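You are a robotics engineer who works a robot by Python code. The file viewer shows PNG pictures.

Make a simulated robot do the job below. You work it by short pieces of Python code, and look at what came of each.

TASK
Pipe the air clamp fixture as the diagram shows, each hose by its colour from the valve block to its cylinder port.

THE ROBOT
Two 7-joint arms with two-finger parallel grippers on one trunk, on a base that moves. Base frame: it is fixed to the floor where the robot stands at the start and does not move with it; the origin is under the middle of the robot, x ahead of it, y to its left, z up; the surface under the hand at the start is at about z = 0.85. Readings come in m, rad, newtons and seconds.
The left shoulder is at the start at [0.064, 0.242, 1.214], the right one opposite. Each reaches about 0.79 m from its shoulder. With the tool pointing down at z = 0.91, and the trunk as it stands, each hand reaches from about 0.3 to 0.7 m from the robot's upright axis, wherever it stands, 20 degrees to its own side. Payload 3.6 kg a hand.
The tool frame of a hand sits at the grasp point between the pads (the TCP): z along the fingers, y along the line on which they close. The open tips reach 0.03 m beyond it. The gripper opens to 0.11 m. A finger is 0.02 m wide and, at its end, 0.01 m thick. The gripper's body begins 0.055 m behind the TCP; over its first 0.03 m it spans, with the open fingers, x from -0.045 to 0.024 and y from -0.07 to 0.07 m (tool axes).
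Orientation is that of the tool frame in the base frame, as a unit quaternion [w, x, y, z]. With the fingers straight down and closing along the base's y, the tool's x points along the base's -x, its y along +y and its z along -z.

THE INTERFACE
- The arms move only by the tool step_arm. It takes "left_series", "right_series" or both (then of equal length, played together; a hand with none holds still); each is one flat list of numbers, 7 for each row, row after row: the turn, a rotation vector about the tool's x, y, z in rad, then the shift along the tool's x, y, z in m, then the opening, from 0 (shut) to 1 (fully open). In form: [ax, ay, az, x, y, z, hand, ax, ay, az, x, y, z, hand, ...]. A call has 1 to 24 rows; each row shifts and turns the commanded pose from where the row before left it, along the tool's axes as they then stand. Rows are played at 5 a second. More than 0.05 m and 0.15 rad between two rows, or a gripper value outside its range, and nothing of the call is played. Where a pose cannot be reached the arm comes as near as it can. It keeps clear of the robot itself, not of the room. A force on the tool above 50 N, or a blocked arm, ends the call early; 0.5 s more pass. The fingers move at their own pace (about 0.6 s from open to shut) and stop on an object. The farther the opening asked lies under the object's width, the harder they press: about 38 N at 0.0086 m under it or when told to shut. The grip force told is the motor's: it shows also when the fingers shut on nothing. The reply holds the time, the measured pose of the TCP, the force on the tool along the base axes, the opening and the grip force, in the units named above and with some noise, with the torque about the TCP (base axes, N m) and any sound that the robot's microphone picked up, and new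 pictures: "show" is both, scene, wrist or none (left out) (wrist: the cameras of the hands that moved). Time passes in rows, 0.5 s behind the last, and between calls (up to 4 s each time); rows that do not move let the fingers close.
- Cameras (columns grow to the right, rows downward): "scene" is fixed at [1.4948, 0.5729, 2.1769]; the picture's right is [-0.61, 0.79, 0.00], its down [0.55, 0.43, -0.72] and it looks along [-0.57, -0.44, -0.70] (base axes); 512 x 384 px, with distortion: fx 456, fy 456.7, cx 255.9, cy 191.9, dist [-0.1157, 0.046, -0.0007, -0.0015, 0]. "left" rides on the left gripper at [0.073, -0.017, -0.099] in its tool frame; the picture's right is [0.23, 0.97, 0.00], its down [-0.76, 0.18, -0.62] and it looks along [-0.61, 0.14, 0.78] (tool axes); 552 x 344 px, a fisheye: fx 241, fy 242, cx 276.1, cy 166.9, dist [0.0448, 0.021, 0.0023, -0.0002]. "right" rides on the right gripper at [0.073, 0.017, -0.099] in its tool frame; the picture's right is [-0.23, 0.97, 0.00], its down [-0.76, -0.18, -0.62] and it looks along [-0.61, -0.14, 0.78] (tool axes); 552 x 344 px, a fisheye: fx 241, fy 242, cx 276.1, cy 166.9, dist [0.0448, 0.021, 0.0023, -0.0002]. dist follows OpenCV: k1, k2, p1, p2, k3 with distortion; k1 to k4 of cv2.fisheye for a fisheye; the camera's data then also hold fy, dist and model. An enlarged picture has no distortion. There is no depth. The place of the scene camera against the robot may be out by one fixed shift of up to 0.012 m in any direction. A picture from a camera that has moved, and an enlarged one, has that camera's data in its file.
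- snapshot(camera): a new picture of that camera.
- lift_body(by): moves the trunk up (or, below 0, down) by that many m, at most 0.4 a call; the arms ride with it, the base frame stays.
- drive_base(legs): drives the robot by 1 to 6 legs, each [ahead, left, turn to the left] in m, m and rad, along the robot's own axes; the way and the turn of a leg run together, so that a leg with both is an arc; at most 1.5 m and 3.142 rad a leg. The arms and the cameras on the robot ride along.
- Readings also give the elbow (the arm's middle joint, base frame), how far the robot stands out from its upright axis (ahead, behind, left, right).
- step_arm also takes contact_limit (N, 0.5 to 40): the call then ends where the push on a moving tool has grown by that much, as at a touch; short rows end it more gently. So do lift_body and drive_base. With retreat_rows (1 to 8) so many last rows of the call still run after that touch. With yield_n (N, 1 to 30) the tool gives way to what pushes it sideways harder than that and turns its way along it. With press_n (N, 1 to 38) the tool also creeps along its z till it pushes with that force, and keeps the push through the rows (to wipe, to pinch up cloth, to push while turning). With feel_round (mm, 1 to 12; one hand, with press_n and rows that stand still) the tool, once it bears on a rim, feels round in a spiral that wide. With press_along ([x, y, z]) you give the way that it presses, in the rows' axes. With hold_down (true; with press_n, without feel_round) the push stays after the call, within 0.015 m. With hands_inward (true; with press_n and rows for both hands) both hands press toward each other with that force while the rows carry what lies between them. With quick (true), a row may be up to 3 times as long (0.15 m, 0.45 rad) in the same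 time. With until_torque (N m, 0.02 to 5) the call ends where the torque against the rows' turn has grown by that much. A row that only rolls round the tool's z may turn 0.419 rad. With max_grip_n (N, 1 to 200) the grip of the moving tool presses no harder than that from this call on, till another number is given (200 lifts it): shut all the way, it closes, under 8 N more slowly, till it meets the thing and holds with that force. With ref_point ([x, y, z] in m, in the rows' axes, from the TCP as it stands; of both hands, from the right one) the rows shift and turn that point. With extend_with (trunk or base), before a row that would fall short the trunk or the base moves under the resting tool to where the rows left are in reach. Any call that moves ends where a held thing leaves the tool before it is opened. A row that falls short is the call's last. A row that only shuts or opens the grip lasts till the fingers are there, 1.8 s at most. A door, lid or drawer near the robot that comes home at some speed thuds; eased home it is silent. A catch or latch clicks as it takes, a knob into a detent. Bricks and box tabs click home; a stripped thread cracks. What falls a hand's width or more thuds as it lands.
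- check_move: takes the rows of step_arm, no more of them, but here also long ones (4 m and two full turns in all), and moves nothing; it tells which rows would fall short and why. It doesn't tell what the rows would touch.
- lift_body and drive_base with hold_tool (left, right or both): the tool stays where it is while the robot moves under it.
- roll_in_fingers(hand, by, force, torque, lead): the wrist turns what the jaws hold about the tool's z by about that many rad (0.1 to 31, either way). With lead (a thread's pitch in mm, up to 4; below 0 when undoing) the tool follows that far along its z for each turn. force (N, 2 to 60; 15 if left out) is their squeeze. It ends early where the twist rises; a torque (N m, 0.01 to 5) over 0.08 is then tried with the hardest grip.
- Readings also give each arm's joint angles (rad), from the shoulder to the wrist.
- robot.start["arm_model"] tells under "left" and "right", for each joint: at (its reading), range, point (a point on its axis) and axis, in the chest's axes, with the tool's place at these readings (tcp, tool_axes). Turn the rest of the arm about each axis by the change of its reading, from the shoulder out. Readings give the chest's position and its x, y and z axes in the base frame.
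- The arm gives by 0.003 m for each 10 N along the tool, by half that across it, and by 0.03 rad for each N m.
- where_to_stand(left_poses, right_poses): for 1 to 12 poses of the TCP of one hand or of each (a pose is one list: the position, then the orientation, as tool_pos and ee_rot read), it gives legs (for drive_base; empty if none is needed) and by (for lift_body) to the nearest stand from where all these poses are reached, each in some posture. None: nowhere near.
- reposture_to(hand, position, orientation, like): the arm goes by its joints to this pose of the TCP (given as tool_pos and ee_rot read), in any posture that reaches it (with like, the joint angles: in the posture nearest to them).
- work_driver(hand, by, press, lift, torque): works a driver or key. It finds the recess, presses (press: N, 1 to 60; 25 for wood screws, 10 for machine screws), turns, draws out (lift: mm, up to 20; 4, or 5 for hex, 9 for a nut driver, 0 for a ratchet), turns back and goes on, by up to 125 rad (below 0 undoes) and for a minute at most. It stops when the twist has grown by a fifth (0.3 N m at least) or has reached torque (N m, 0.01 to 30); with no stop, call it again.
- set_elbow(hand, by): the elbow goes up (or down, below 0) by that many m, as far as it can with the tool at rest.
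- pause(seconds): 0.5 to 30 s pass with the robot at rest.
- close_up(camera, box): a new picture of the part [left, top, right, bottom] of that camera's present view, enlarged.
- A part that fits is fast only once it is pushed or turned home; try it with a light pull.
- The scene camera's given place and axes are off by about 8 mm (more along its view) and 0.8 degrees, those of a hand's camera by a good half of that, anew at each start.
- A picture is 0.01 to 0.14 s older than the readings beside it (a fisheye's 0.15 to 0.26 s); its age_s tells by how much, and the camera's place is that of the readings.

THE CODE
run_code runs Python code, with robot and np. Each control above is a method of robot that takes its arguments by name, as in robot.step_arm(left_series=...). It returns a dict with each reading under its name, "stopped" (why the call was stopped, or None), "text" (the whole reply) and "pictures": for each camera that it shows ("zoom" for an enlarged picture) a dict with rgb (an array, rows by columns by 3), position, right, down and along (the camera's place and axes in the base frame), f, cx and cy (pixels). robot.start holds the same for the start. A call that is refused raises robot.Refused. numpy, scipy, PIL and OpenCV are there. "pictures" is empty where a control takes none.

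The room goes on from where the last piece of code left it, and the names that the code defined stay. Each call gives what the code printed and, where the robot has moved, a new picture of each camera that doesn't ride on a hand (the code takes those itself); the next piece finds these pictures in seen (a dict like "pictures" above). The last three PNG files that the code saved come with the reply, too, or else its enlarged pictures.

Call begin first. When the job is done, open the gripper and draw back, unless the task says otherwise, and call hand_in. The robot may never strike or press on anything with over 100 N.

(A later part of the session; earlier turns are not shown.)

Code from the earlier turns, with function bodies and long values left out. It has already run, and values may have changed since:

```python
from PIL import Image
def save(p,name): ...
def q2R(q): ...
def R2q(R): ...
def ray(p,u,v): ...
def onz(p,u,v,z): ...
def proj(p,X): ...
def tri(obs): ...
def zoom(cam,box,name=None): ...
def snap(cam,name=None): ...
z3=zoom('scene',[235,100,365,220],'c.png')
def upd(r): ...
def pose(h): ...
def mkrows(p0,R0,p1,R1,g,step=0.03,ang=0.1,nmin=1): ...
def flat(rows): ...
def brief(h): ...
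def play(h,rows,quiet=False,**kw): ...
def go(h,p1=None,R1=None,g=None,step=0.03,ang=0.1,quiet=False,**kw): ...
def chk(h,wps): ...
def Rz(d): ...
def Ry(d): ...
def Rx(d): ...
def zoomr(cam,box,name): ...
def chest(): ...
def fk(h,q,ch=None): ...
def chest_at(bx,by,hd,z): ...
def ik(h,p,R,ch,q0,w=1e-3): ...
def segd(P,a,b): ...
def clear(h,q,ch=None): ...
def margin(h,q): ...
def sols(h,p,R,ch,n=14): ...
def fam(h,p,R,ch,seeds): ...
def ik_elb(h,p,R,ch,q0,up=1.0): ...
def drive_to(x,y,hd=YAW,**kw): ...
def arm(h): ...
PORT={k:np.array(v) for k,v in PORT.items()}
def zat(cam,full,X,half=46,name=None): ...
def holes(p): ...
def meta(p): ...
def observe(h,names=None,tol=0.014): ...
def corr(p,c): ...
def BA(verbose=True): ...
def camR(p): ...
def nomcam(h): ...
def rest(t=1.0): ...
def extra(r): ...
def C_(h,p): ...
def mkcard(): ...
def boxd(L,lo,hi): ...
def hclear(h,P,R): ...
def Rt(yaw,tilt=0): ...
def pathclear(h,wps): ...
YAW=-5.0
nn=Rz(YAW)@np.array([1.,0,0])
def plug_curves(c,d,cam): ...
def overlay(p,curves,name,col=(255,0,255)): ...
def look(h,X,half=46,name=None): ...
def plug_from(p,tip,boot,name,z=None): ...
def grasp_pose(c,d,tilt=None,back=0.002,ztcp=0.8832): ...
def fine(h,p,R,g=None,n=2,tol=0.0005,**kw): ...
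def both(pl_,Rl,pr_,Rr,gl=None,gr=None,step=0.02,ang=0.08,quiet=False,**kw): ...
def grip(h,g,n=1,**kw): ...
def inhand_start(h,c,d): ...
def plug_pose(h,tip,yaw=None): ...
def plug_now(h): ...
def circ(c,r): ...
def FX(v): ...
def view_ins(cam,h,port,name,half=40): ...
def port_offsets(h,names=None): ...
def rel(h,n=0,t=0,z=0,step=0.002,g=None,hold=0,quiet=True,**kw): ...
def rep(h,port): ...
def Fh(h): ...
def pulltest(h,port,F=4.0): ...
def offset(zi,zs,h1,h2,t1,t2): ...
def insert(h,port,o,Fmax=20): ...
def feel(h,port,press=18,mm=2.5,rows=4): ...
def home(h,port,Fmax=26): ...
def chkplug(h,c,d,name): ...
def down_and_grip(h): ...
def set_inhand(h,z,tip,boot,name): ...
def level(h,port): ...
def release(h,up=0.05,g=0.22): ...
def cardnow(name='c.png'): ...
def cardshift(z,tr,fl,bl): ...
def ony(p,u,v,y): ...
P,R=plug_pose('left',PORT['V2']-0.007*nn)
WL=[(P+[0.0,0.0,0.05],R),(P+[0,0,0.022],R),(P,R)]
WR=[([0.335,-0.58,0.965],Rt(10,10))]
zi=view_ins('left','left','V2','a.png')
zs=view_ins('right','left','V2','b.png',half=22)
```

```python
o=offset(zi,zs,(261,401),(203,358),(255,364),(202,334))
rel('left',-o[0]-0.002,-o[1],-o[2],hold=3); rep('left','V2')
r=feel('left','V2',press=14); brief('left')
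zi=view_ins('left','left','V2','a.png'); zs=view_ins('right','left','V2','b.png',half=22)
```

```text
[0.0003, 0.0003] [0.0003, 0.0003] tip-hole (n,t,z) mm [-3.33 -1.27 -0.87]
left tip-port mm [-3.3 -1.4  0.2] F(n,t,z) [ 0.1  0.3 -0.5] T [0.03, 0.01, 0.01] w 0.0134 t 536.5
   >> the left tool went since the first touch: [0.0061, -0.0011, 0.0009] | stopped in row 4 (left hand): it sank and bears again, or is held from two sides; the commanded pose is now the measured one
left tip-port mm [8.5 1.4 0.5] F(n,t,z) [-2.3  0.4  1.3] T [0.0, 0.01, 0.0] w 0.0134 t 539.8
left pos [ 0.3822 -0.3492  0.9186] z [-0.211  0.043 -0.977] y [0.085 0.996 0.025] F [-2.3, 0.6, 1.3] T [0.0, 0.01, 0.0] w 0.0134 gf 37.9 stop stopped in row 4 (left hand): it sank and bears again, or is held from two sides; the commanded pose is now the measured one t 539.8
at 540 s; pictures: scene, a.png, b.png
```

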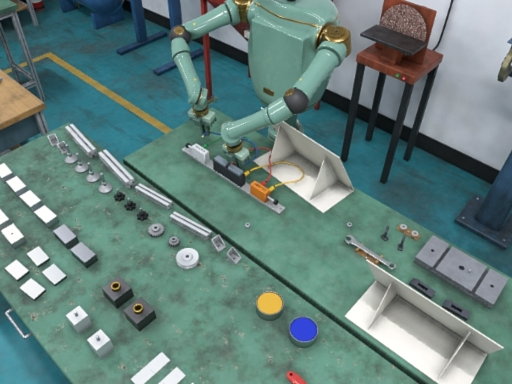

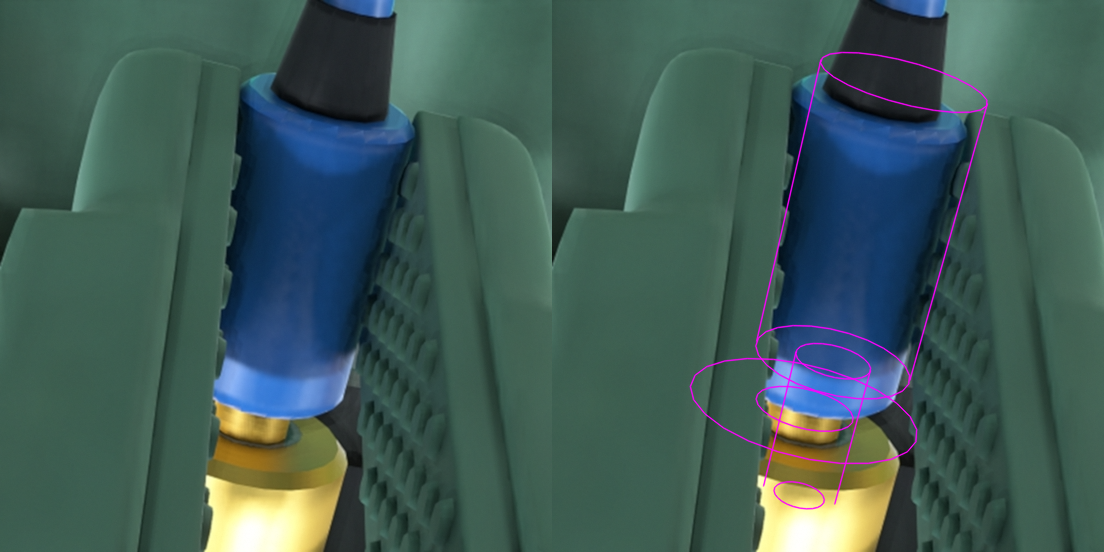

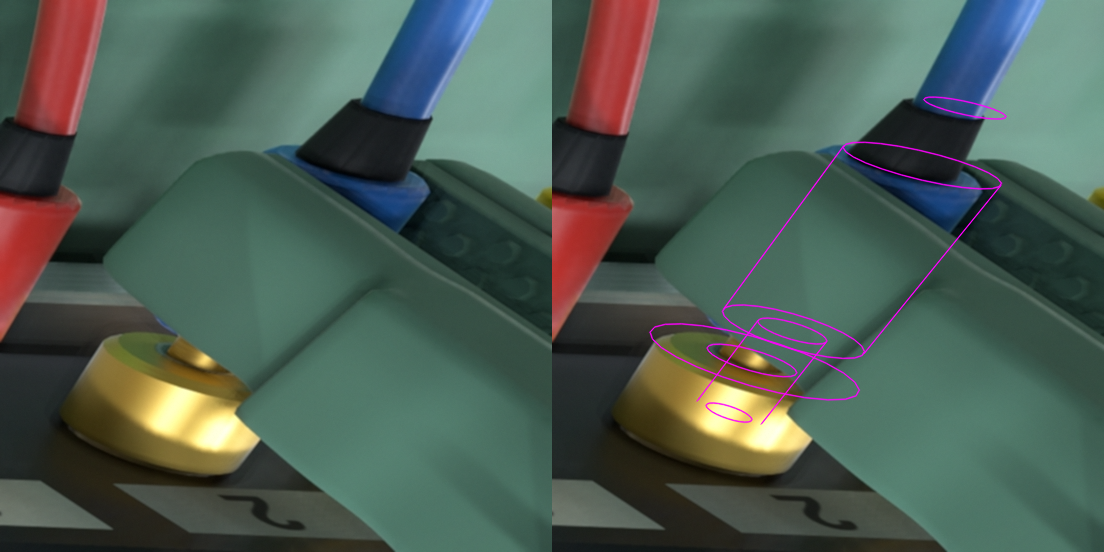

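```python
level('left','V2')
ok=home('left','V2')
if ok: pulltest('left','V2',3.5)
brief('left')
zi=view_ins('left','left','V2','a.png'); zs=view_ins('right','left','V2','b.png',half=22)
```

```text
left tip-port mm [ 7.9  0.7 -0. ] F(n,t,z) [-1.1  1.   1.1] T [0.06, -0.01, 0.01] w 0.0134 t 540.9
left tip-port mm [ 7.8  0.7 -0.1] F(n,t,z) [-6.4  0.6  1.5] T [0.04, 0.07, -0.01] w 0.0134 t 541.9
left tip-port mm [ 7.9  0.8 -0.1] F(n,t,z) [-8.9  1.6  2. ] T [0.08, 0.16, 0.06] w 0.0134 t 542.9
left tip-port mm [7.9 1.4 0.1] F(n,t,z) [-13.2   0.6   3. ] T [0.02, 0.3, 0.01] w 0.0134 t 543.9
left tip-port mm [9.  1.3 0.6] F(n,t,z) [-15.1   1.1   1.6] T [0.07, 0.37, 0.01] w 0.0134 t 544.9
   >> heard: snap
left tip-port mm [12.8  0.8 -0.4] F(n,t,z) [-11.3  -0.4  -0.6] T [0.04, 0.28, 0.04] w 0.0134 t 545.9
left tip-port mm [12.9  0.9 -0.4] F(n,t,z) [-16.7   1.2   0.3] T [0.06, 0.37, 0.04] w 0.0134 t 546.9
snap
left tip-port mm [13.   0.8 -0.4] F(n,t,z) [-15.3   2.6   0.5] T [0.09, 0.32, 0.03] w 0.0134 t 548.0
left tip-port mm [13.   0.9 -0.4] F(n,t,z) [-10.4   2.3   0.4] T [0.05, 0.23, 0.04] w 0.0134 t 549.1
left tip-port mm [12.9  0.9 -0.5] F(n,t,z) [-5.5 -1.9 -1.5] T [0.02, 0.2, -0.04] w 0.0134 t 550.2
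left tip-port mm [13.   0.9 -0.3] F(n,t,z) [-3.9 -0.4 -1.9] T [0.04, 0.14, -0.04] w 0.0134 t 551.1
left tip-port mm [13.   0.9 -0.4] F(n,t,z) [-1.   0.5 -2.4] T [0.01, 0.04, 0.02] w 0.0134 t 552.0
left tip-port mm [12.9  0.9 -0.4] F(n,t,z) [ 1.6  0.4 -0.6] T [-0.01, -0.08, 0.01] w 0.0134 t 552.9
left tip-port mm [12.9  0.9 -0.4] F(n,t,z) [ 5.2 -0.1 -1.9] T [0.0, -0.11, -0.02] w 0.0134 t 553.8
left pos [ 0.3856 -0.3492  0.9168] z [-0.173  0.014 -0.985] y [ 0.09   0.996 -0.002] F [5.2, -0.6, -1.9] T [0.0, -0.11, -0.02] w 0.0134 gf 37.6 stop None t 553.8
at 554 s; pictures: scene, a.png, b.png
```

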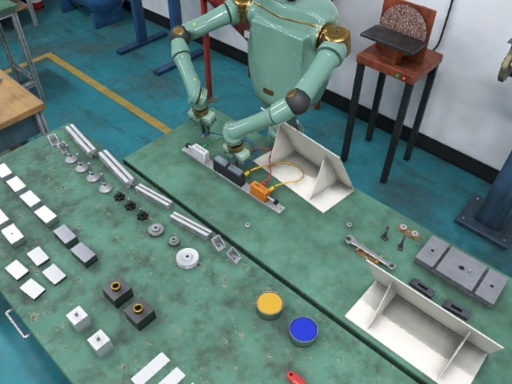

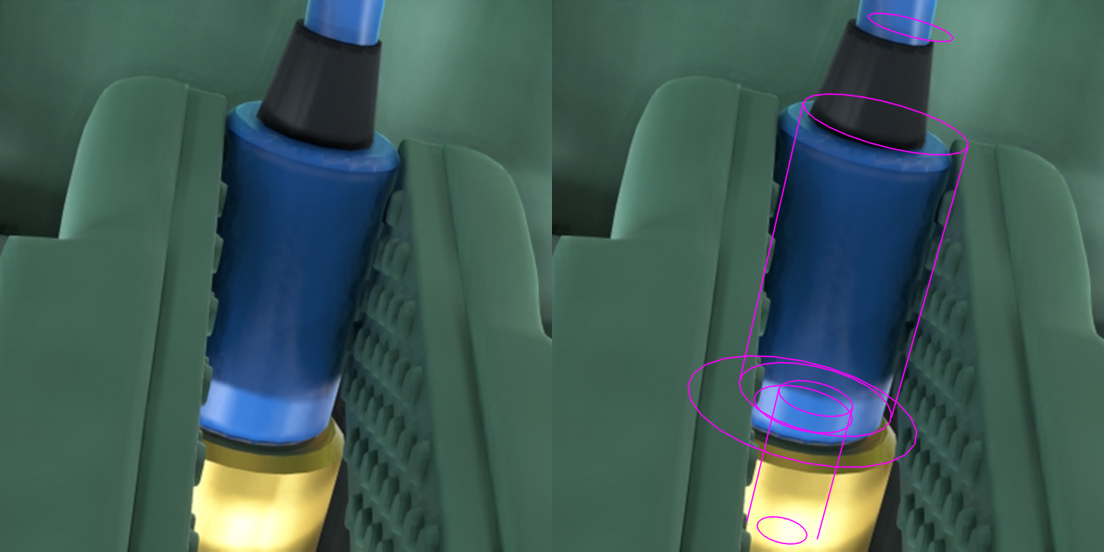

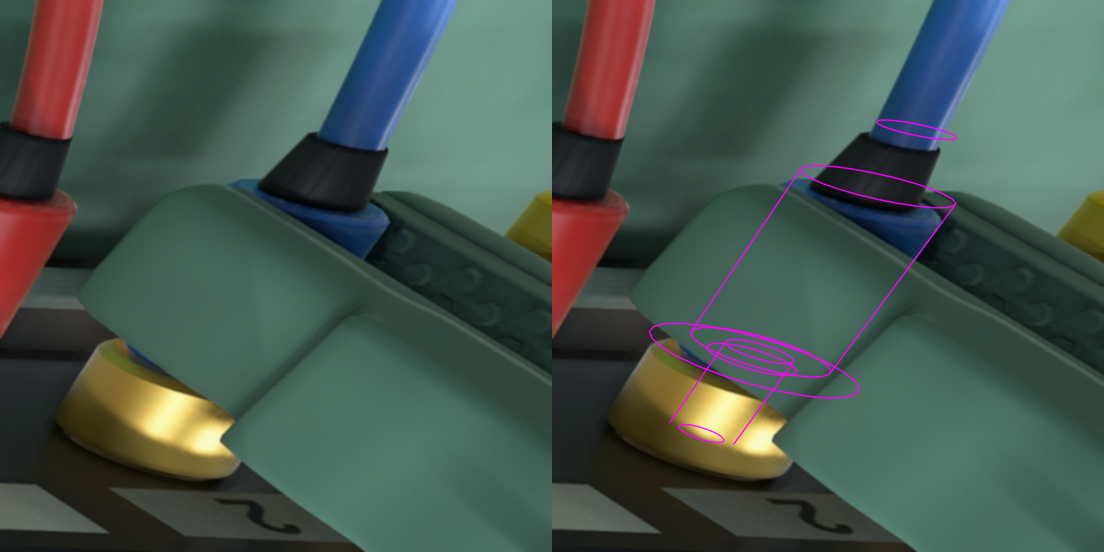

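```python
release('left')
W=[([0.385,-0.325,0.98],Rt(-12,10))]; print(pathclear('left',W)); go('left',*W[0]); arm('left')
P,R=plug_pose('right',PORT['EPush']-0.007*nn); print(P)
go('right',P+[-0.002,0,0.04],R,step=0.008); rest(0.5)
go('right',P+[-0.002,0,0.015],R,step=0.006,contact_limit=4); rest(0.5)
fine('right',P,R,n=1,contact_limit=4); arm('right'); rest(0.5); rep('right','EPush')
zi=view_ins('right','right','EPush','a.png'); zs=view_ins('left','right','EPush','b.png',half=22); zoom('scene',[175,70,315,200],'c.png')
```

```text
F after open [0.1 0.6 1.1] 0.0245
left pos [ 0.3883 -0.3472  0.9672] z [-0.175  0.014 -0.984] y [ 0.09   0.996 -0.002] F [-0.7, 0.3, 0.6] T [0.01, -0.01, -0.01] w 0.0245 gf 0.1 stop None t 558.2
(0.054, 'cam', array([ 0.385, -0.325,  0.98 ]))
left pos [ 0.3853 -0.3271  0.9807] z [-0.169  0.033 -0.985] y [ 0.204  0.979 -0.002] F [0.3, -1.0, -0.7] T [-0.01, -0.01, 0.0] w 0.0245 gf 0.0 stop None t 559.0
   left q [ 1.442  0.347 -2.037  1.443 -1.88   1.332 -2.553] elb [0.311, -0.1096, 1.3154] clr 0.165
[ 0.3463 -0.5205  0.9181]
right pos [ 0.3443 -0.5197  0.9579] z [-0.171  0.017 -0.985] y [0.086 0.996 0.003] F [-0.5, 0.0, 0.7] T [-0.05, -0.02, 0.04] w 0.0134 gf 37.8 stop None t 561.0
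right pos [ 0.343  -0.5206  0.9334] z [-0.167  0.009 -0.986] y [ 0.086  0.996 -0.005] F [0.6, 0.0, -0.6] T [-0.01, -0.02, -0.01] w 0.0134 gf 38.1 stop None t 562.8
right pos [ 0.3465 -0.5197  0.9179] z [-0.165  0.011 -0.986] y [ 0.086  0.996 -0.003] F [0.8, -0.6, 0.1] T [-0.03, 0.02, -0.03] w 0.0134 gf 37.8 stop None t 564.8
   right q [ 1.237  0.274 -1.953  1.328 -2.032  1.309 -2.395] elb [0.2411, -0.728, 1.2584] clr 0.216
right tip-port mm [-6.7  0.7 -0.1] F(n,t,z) [-0.  -1.  -0.3] T [0.0, -0.04, 0.06] w 0.0134 t 565.3
at 565 s; pictures: scene, a.png, b.png, c.png
```

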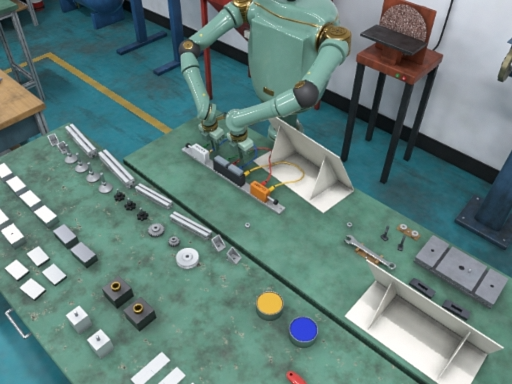

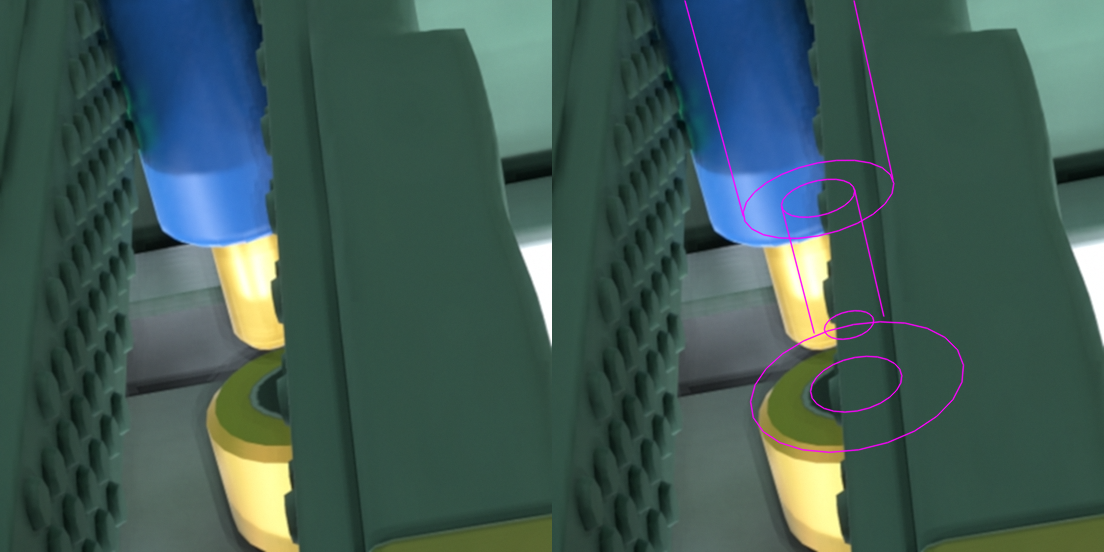

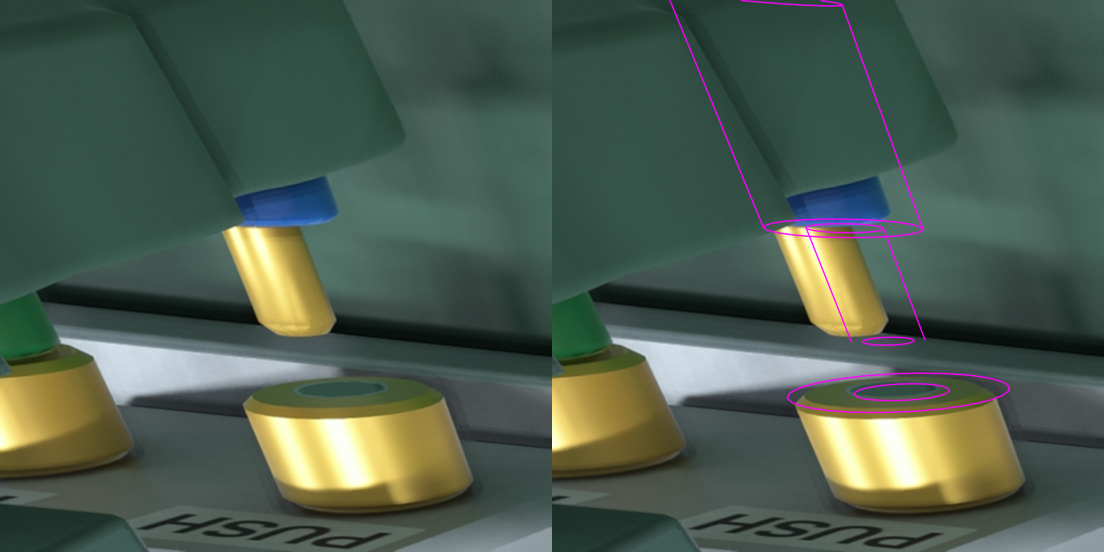

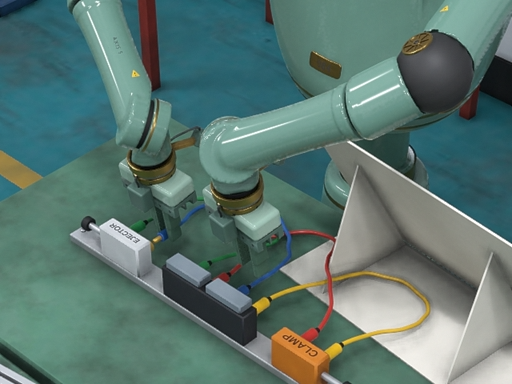

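```python
o=offset(zi,zs,(297,388),(340,389),(265,335),(300,331))
rel('right',-o[0]-0.002,-o[1],-o[2],hold=3); rep('right','EPush')
r=feel('right','EPush',press=14); brief('right')
zi=view_ins('right','right','EPush','a.png'); zs=view_ins('left','right','EPush','b.png',half=22)
```

```text
[0.0002, 0.0002] [0.0004, 0.0004] tip-hole (n,t,z) mm [-7.33 -1.56  0.78]
right tip-port mm [-0.6  1.6 -2.6] F(n,t,z) [ 0.6 -0.3  0.3] T [-0.01, 0.0, -0.02] w 0.0134 t 566.6
   >> the right tool went since the first touch: [0.0065, -0.0006, 0.0015] | stopped in row 4 (right hand): it sank and bears again, or is held from two sides; the commanded pose is now the measured one
right tip-port mm [ 9.7  1.  -1.1] F(n,t,z) [-2.9  0.9  0.2] T [-0.01, 0.03, 0.03] w 0.0134 t 570.0
right pos [ 0.3644 -0.5209  0.9185] z [-0.222  0.01  -0.975] y [ 0.085  0.996 -0.01 ] F [-2.8, 1.1, 0.2] T [-0.01, 0.03, 0.03] w 0.0134 gf 38.5 stop stopped in row 4 (right hand): it sank and bears again, or is held from two sides; the commanded pose is now the measured one t 570.0
at 570 s; pictures: scene, a.png, b.png
```

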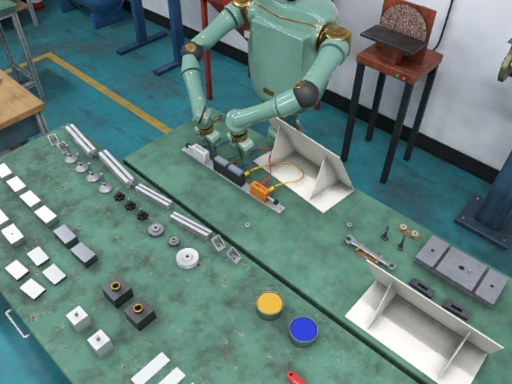

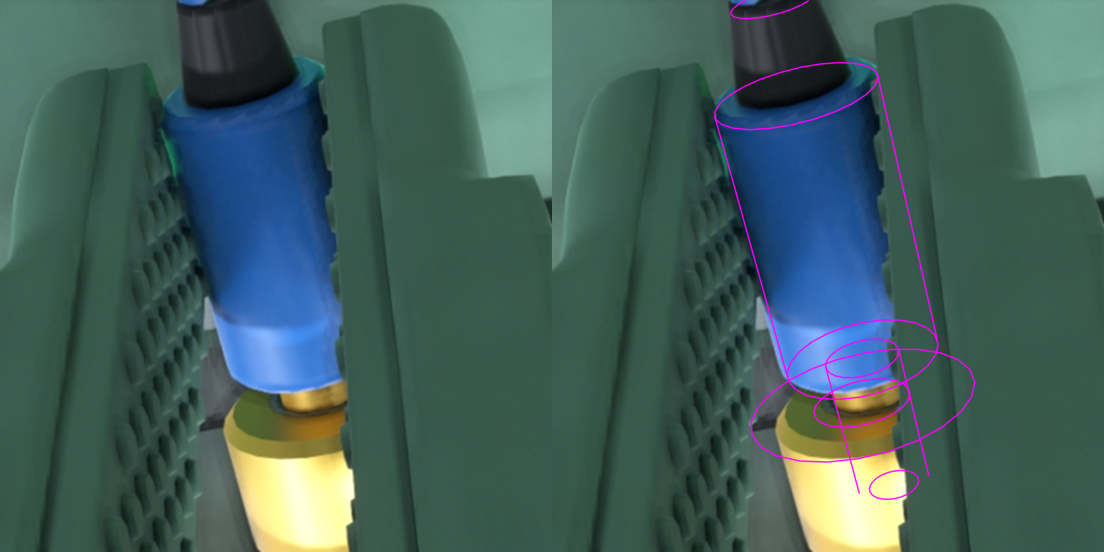

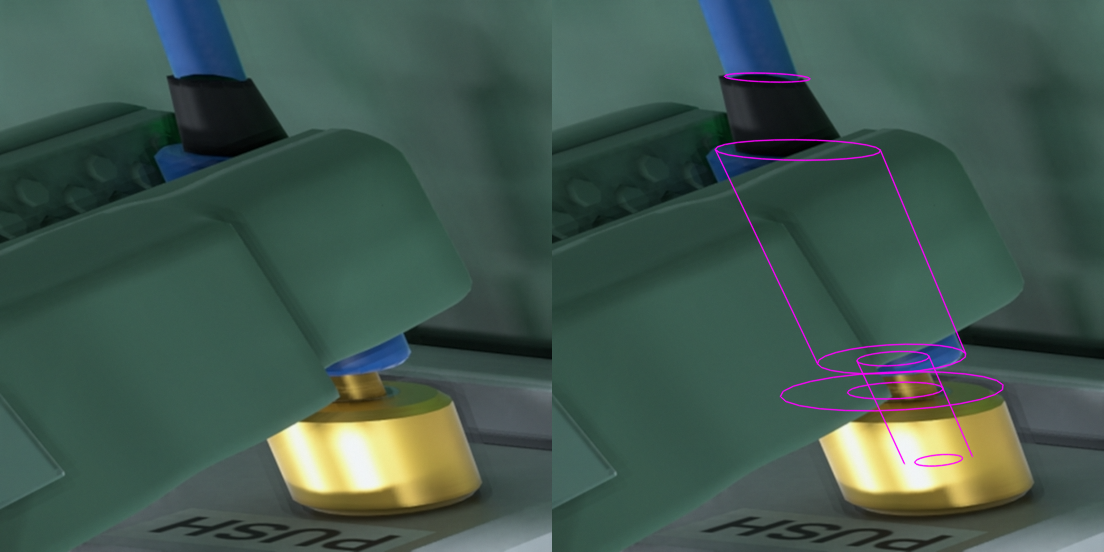

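```python
level('right','EPush')
ok=home('right','EPush')
if ok: pulltest('right','EPush',3.5)
brief('right')
zi=view_ins('right','right','EPush','a.png'); zs=view_ins('left','right','EPush','b.png',half=22)
```

```text
right tip-port mm [ 9.6  1.1 -1.5] F(n,t,z) [-4.   0.3  1.6] T [0.01, 0.06, 0.02] w 0.0134 t 571.1
right tip-port mm [ 9.6  1.1 -1.5] F(n,t,z) [-6.4 -1.3  3. ] T [-0.03, 0.1, 0.0] w 0.0134 t 572.1
right tip-port mm [ 9.6  1.2 -1.5] F(n,t,z) [-10.8  -2.3   0.8] T [-0.02, 0.28, -0.06] w 0.0134 t 573.1
right tip-port mm [10.3  1.5 -0.9] F(n,t,z) [-14.6  -1.6   2.9] T [0.01, 0.26, -0.04] w 0.0134 t 574.1
   >> heard: snap
right tip-port mm [14.6  1.1 -1.7] F(n,t,z) [-11.5  -0.7   3. ] T [-0.02, 0.22, -0.03] w 0.0134 t 575.1
right tip-port mm [15.4  1.9 -1. ] F(n,t,z) [-11.2   0.6   0.7] T [0.05, 0.27, 0.02] w 0.0134 t 576.1
right tip-port mm [15.9  1.9 -1. ] F(n,t,z) [-16.    1.1   1.6] T [0.03, 0.31, 0.0] w 0.0134 t 577.1
right tip-port mm [15.1  1.3 -1.4] F(n,t,z) [-20.6  -0.7   1.5] T [0.02, 0.38, -0.01] w 0.0134 t 578.1
snap
right tip-port mm [15.   1.4 -1.4] F(n,t,z) [-17.2  -0.8   1.1] T [0.02, 0.36, 0.01] w 0.0134 t 579.2
right tip-port mm [15.1  1.4 -1.4] F(n,t,z) [-11.5   1.4  -2.5] T [0.04, 0.32, 0.04] w 0.0134 t 580.3
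right tip-port mm [15.   1.4 -1.4] F(n,t,z) [-8.4  1.5 -2.7] T [0.05, 0.29, -0.02] w 0.0134 t 581.4
right tip-port mm [15.1  1.4 -1.3] F(n,t,z) [-5.1  0.2 -4.1] T [0.01, 0.21, 0.04] w 0.0134 t 582.5
right tip-port mm [15.1  1.4 -1.3] F(n,t,z) [-3.5 -0.1 -3.9] T [0.0, 0.2, 0.01] w 0.0134 t 583.4
right tip-port mm [15.   1.4 -1.2] F(n,t,z) [-1.   0.2 -2.3] T [0.0, 0.09, 0.01] w 0.0134 t 584.3
right tip-port mm [15.   1.5 -1.3] F(n,t,z) [ 0.4 -2.  -1.9] T [-0.03, 0.08, 0.0] w 0.0134 t 585.2
right tip-port mm [15.   1.4 -1.3] F(n,t,z) [ 3.3 -0.7 -1.9] T [-0.03, 0.02, 0.0] w 0.0134 t 586.1
right tip-port mm [15.1  0.6 -1.3] F(n,t,z) [ 5.  -0.5 -0.2] T [-0.09, -0.09, -0.01] w 0.0134 t 587.0
right pos [ 0.3683 -0.5218  0.9168] z [-0.167  0.013 -0.986] y [ 0.088  0.996 -0.001] F [4.9, -0.9, -0.2] T [-0.09, -0.09, -0.01] w 0.0134 gf 37.8 stop None t 587.0
at 587 s; pictures: scene, a.png, b.png
```

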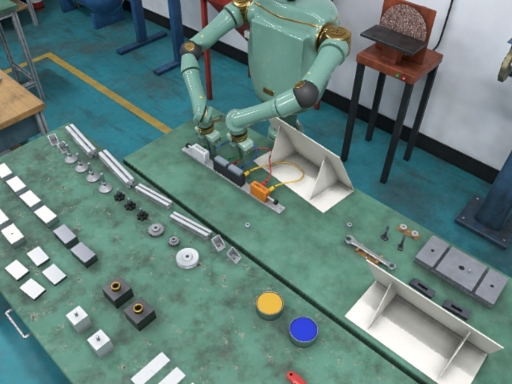

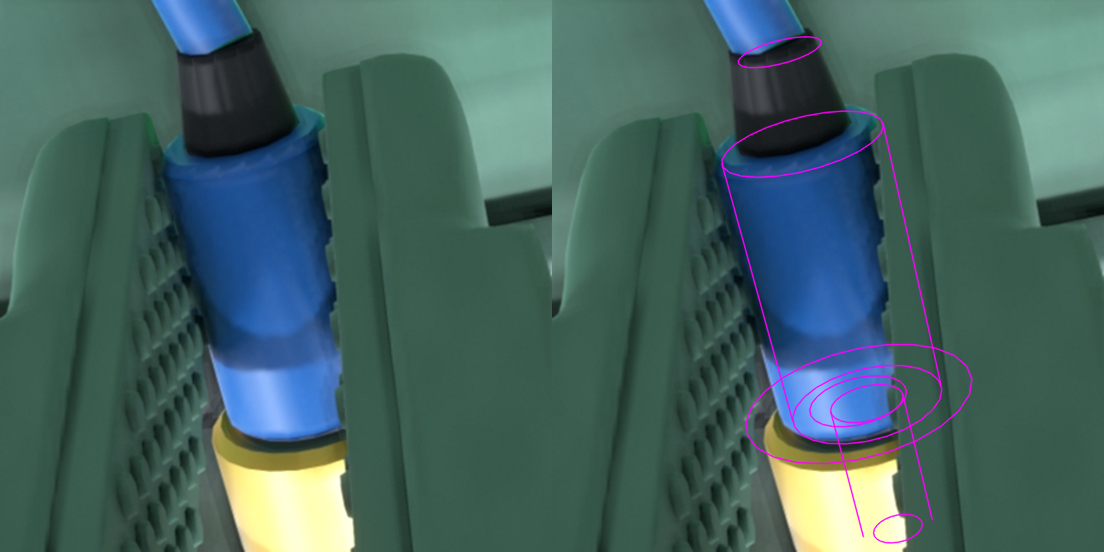

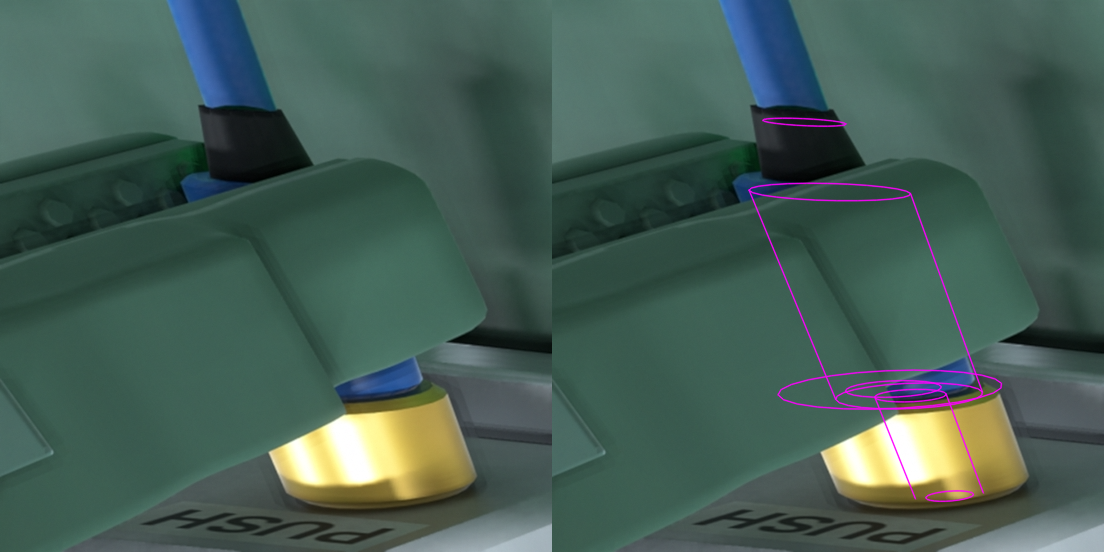

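```python
release('right')
WL=[([0.42,-0.22,1.04],Rt(YAW,15))]; WR=[([0.38,-0.49,1.03],Rt(YAW,15))]
print(pathclear('left',WL),pathclear('right',WR))
both(*WL[0],*WR[0],quiet=True); both(None,None,None,None,gl=1.0,gr=1.0,quiet=True); rest(1.5); arm('left'); arm('right')
fr=C_('right',snap('right')); fl=C_('left',snap('left'))
ims=[]
for h,f,X in(('right',fr,(PORT['EPull']+PORT['EPush'])/2),('right',fr,(PORT['V4']+PORT['V3'])/2),('left',fl,(PORT['V1']+PORT['V2'])/2),('left',fl,(PORT['CPull']+PORT['CPush'])/2)):
    ims.append(zat(h,f,X,46)['rgb'][::-1,::-1])
Image.fromarray(np.vstack([np.hstack([ims[3],ims[2]]),np.hstack([ims[1],ims[0]])])).save('a.png')
Image.fromarray(np.vstack([fl['rgb'][::-1,::-1],fr['rgb'][::-1,::-1]])).save('b.png'); zc2=cardnow()
```

```text
F after open [-1.  -0.2  0.5] 0.0247
right pos [ 0.3689 -0.5214  0.9675] z [-0.167  0.013 -0.986] y [ 0.088  0.996 -0.001] F [-0.2, -0.7, -0.9] T [0.05, -0.02, -0.01] w 0.0247 gf 0.0 stop None t 591.4
(0.055, 'cam', array([ 0.386, -0.326,  0.981])) (0.116, 'cam', array([ 0.375, -0.504,  1.002]))
   left q [ 1.585  0.583 -2.061  1.443 -1.744  1.496 -2.808] elb [0.2929, -0.0383, 1.3586] clr 0.187
   right q [ 1.45   0.208 -1.899  1.295 -1.836  1.557 -2.559] elb [0.2695, -0.7121, 1.3201] clr 0.219
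at 596 s; pictures: scene, a.png, b.png, c.png
```

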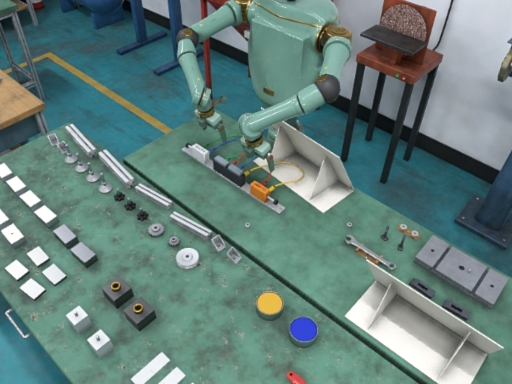

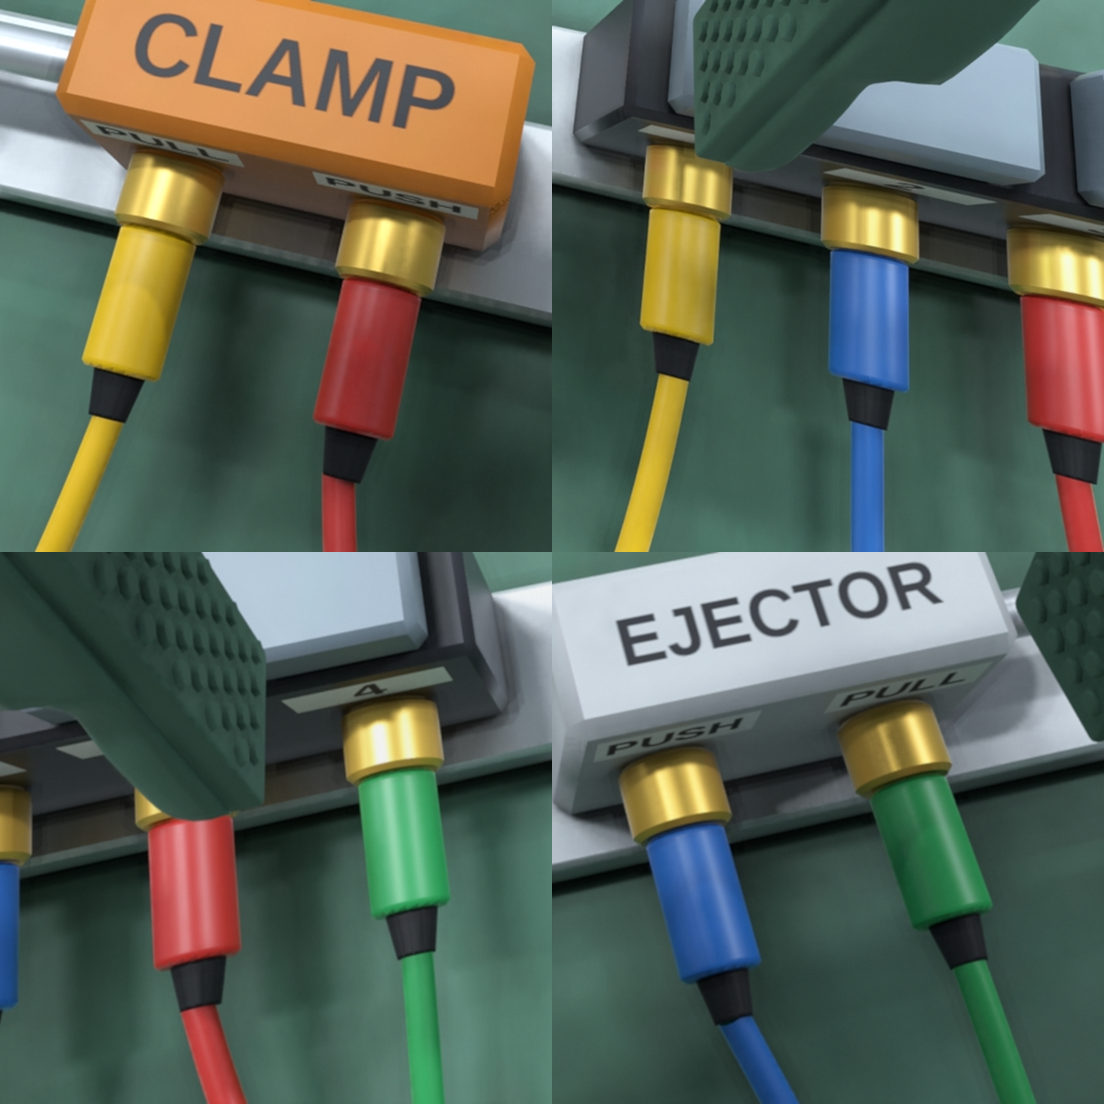

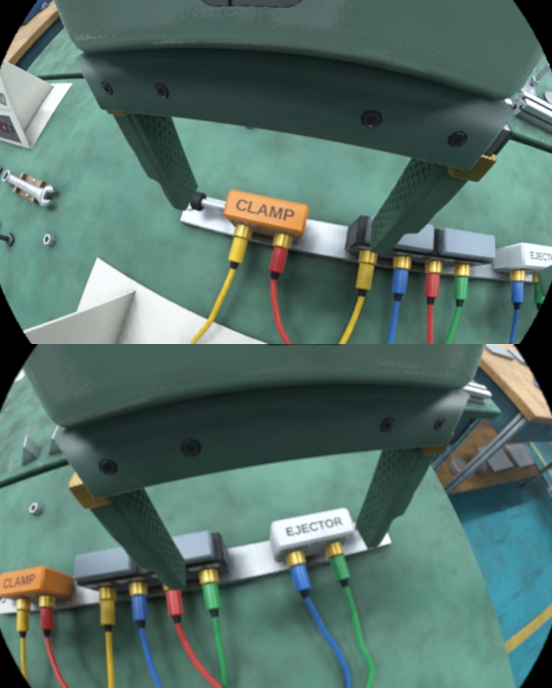

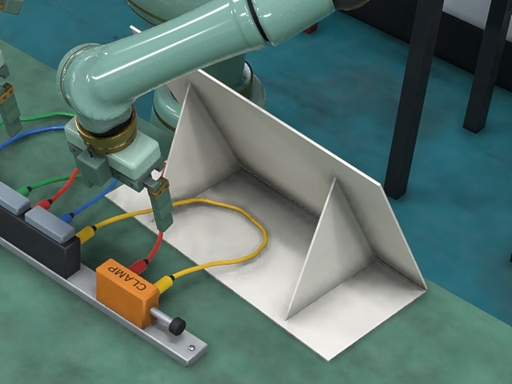

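```python
WL=[([0.45,-0.15,1.18],Rt(10,5)),([0.43,-0.10,1.32],Rt(15,0))]; WR=[([0.40,-0.62,1.18],Rt(-20,5)),([0.37,-0.70,1.32],Rt(-25,0))]
print(pathclear('left',WL),pathclear('right',WR))
both(*WL[0],*WR[0],quiet=True); both(*WL[1],*WR[1])
r=upd(robot.drive_base(legs=[[-0.12,0,0]])); extra(r)
r=upd(robot.pause(seconds=8)); extra(r); brief('left'); brief('right')
zf=zoom('scene',[170,110,360,290],'a.png'); zoom('scene',[185,110,305,215],'b.png'); zc2=cardnow()
cardshift(zc2,(130,26),(329,361),(426,290)); print('front right corner',onz(zc2,105,196,.85)-onz(z3,93,214,.85))
```

```text
(0.093, 'cam', array([ 0.42 , -0.222,  1.04 ])) (0.119, 'cam', array([ 0.379, -0.491,  1.028]))
left pos [ 0.4294 -0.0996  1.319 ] z [ 0.  0. -1.] y [-0.258  0.966  0.   ] F [-0.4, 1.1, -0.8] T [-0.03, 0.02, 0.04] w 0.1098 gf 0.0 stop None t 600.8
right pos [ 0.3737 -0.7005  1.3186] z [-0.003 -0.005 -1.   ] y [ 0.42   0.908 -0.006] F [0.6, 0.3, 0.0] T [0.01, 0.0, 0.02] w 0.11 gf 0.0 stop None t 600.8
left pos [ 0.3087 -0.0882  1.3172] z [ 0.  0. -1.] y [-0.26   0.966  0.   ] F [0.4, 0.0, 0.1] T [0.01, 0.02, 0.02] w 0.1098 gf 0.1 stop None t 610.4
right pos [ 0.2535 -0.6893  1.3189] z [ 0.004 -0.001 -1.   ] y [0.416 0.909 0.001] F [-0.1, 0.3, 0.6] T [0.01, 0.01, 0.01] w 0.11 gf 0.0 stop None t 610.4
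corner shifts [[-0.0414, -0.0059], [-0.0019, -0.0143], [0.0017, 0.0009]] turn deg -5.4 centre shift [-0.0203 -0.0038]
front right corner [-0.0407 -0.0107  0.    ]
at 610 s; pictures: scene, a.png, b.png, c.png
```

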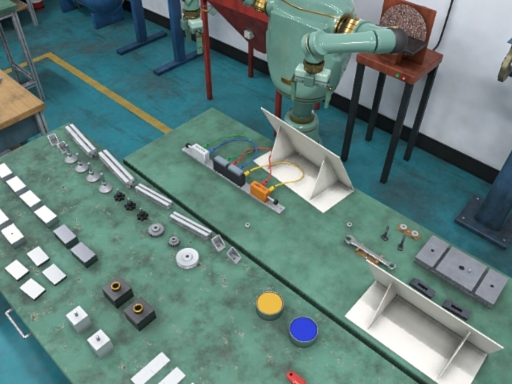

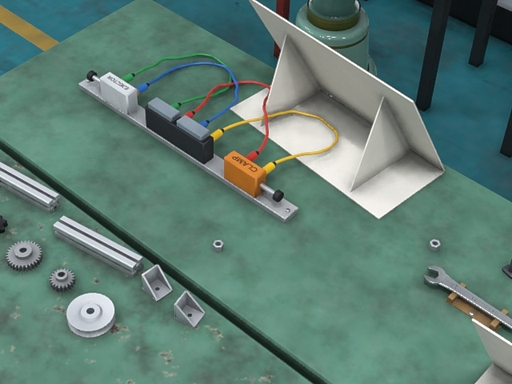

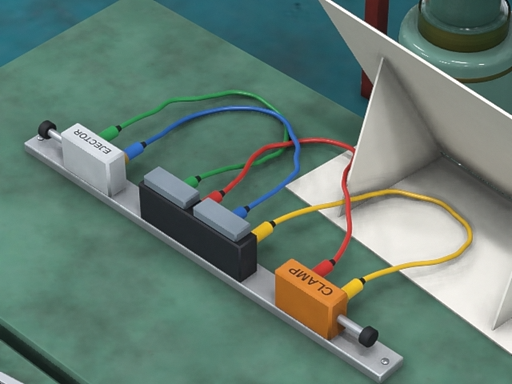

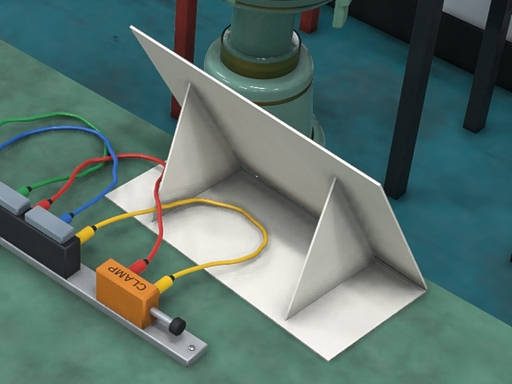

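Request:
hand_in()

```text
Handed in.
```

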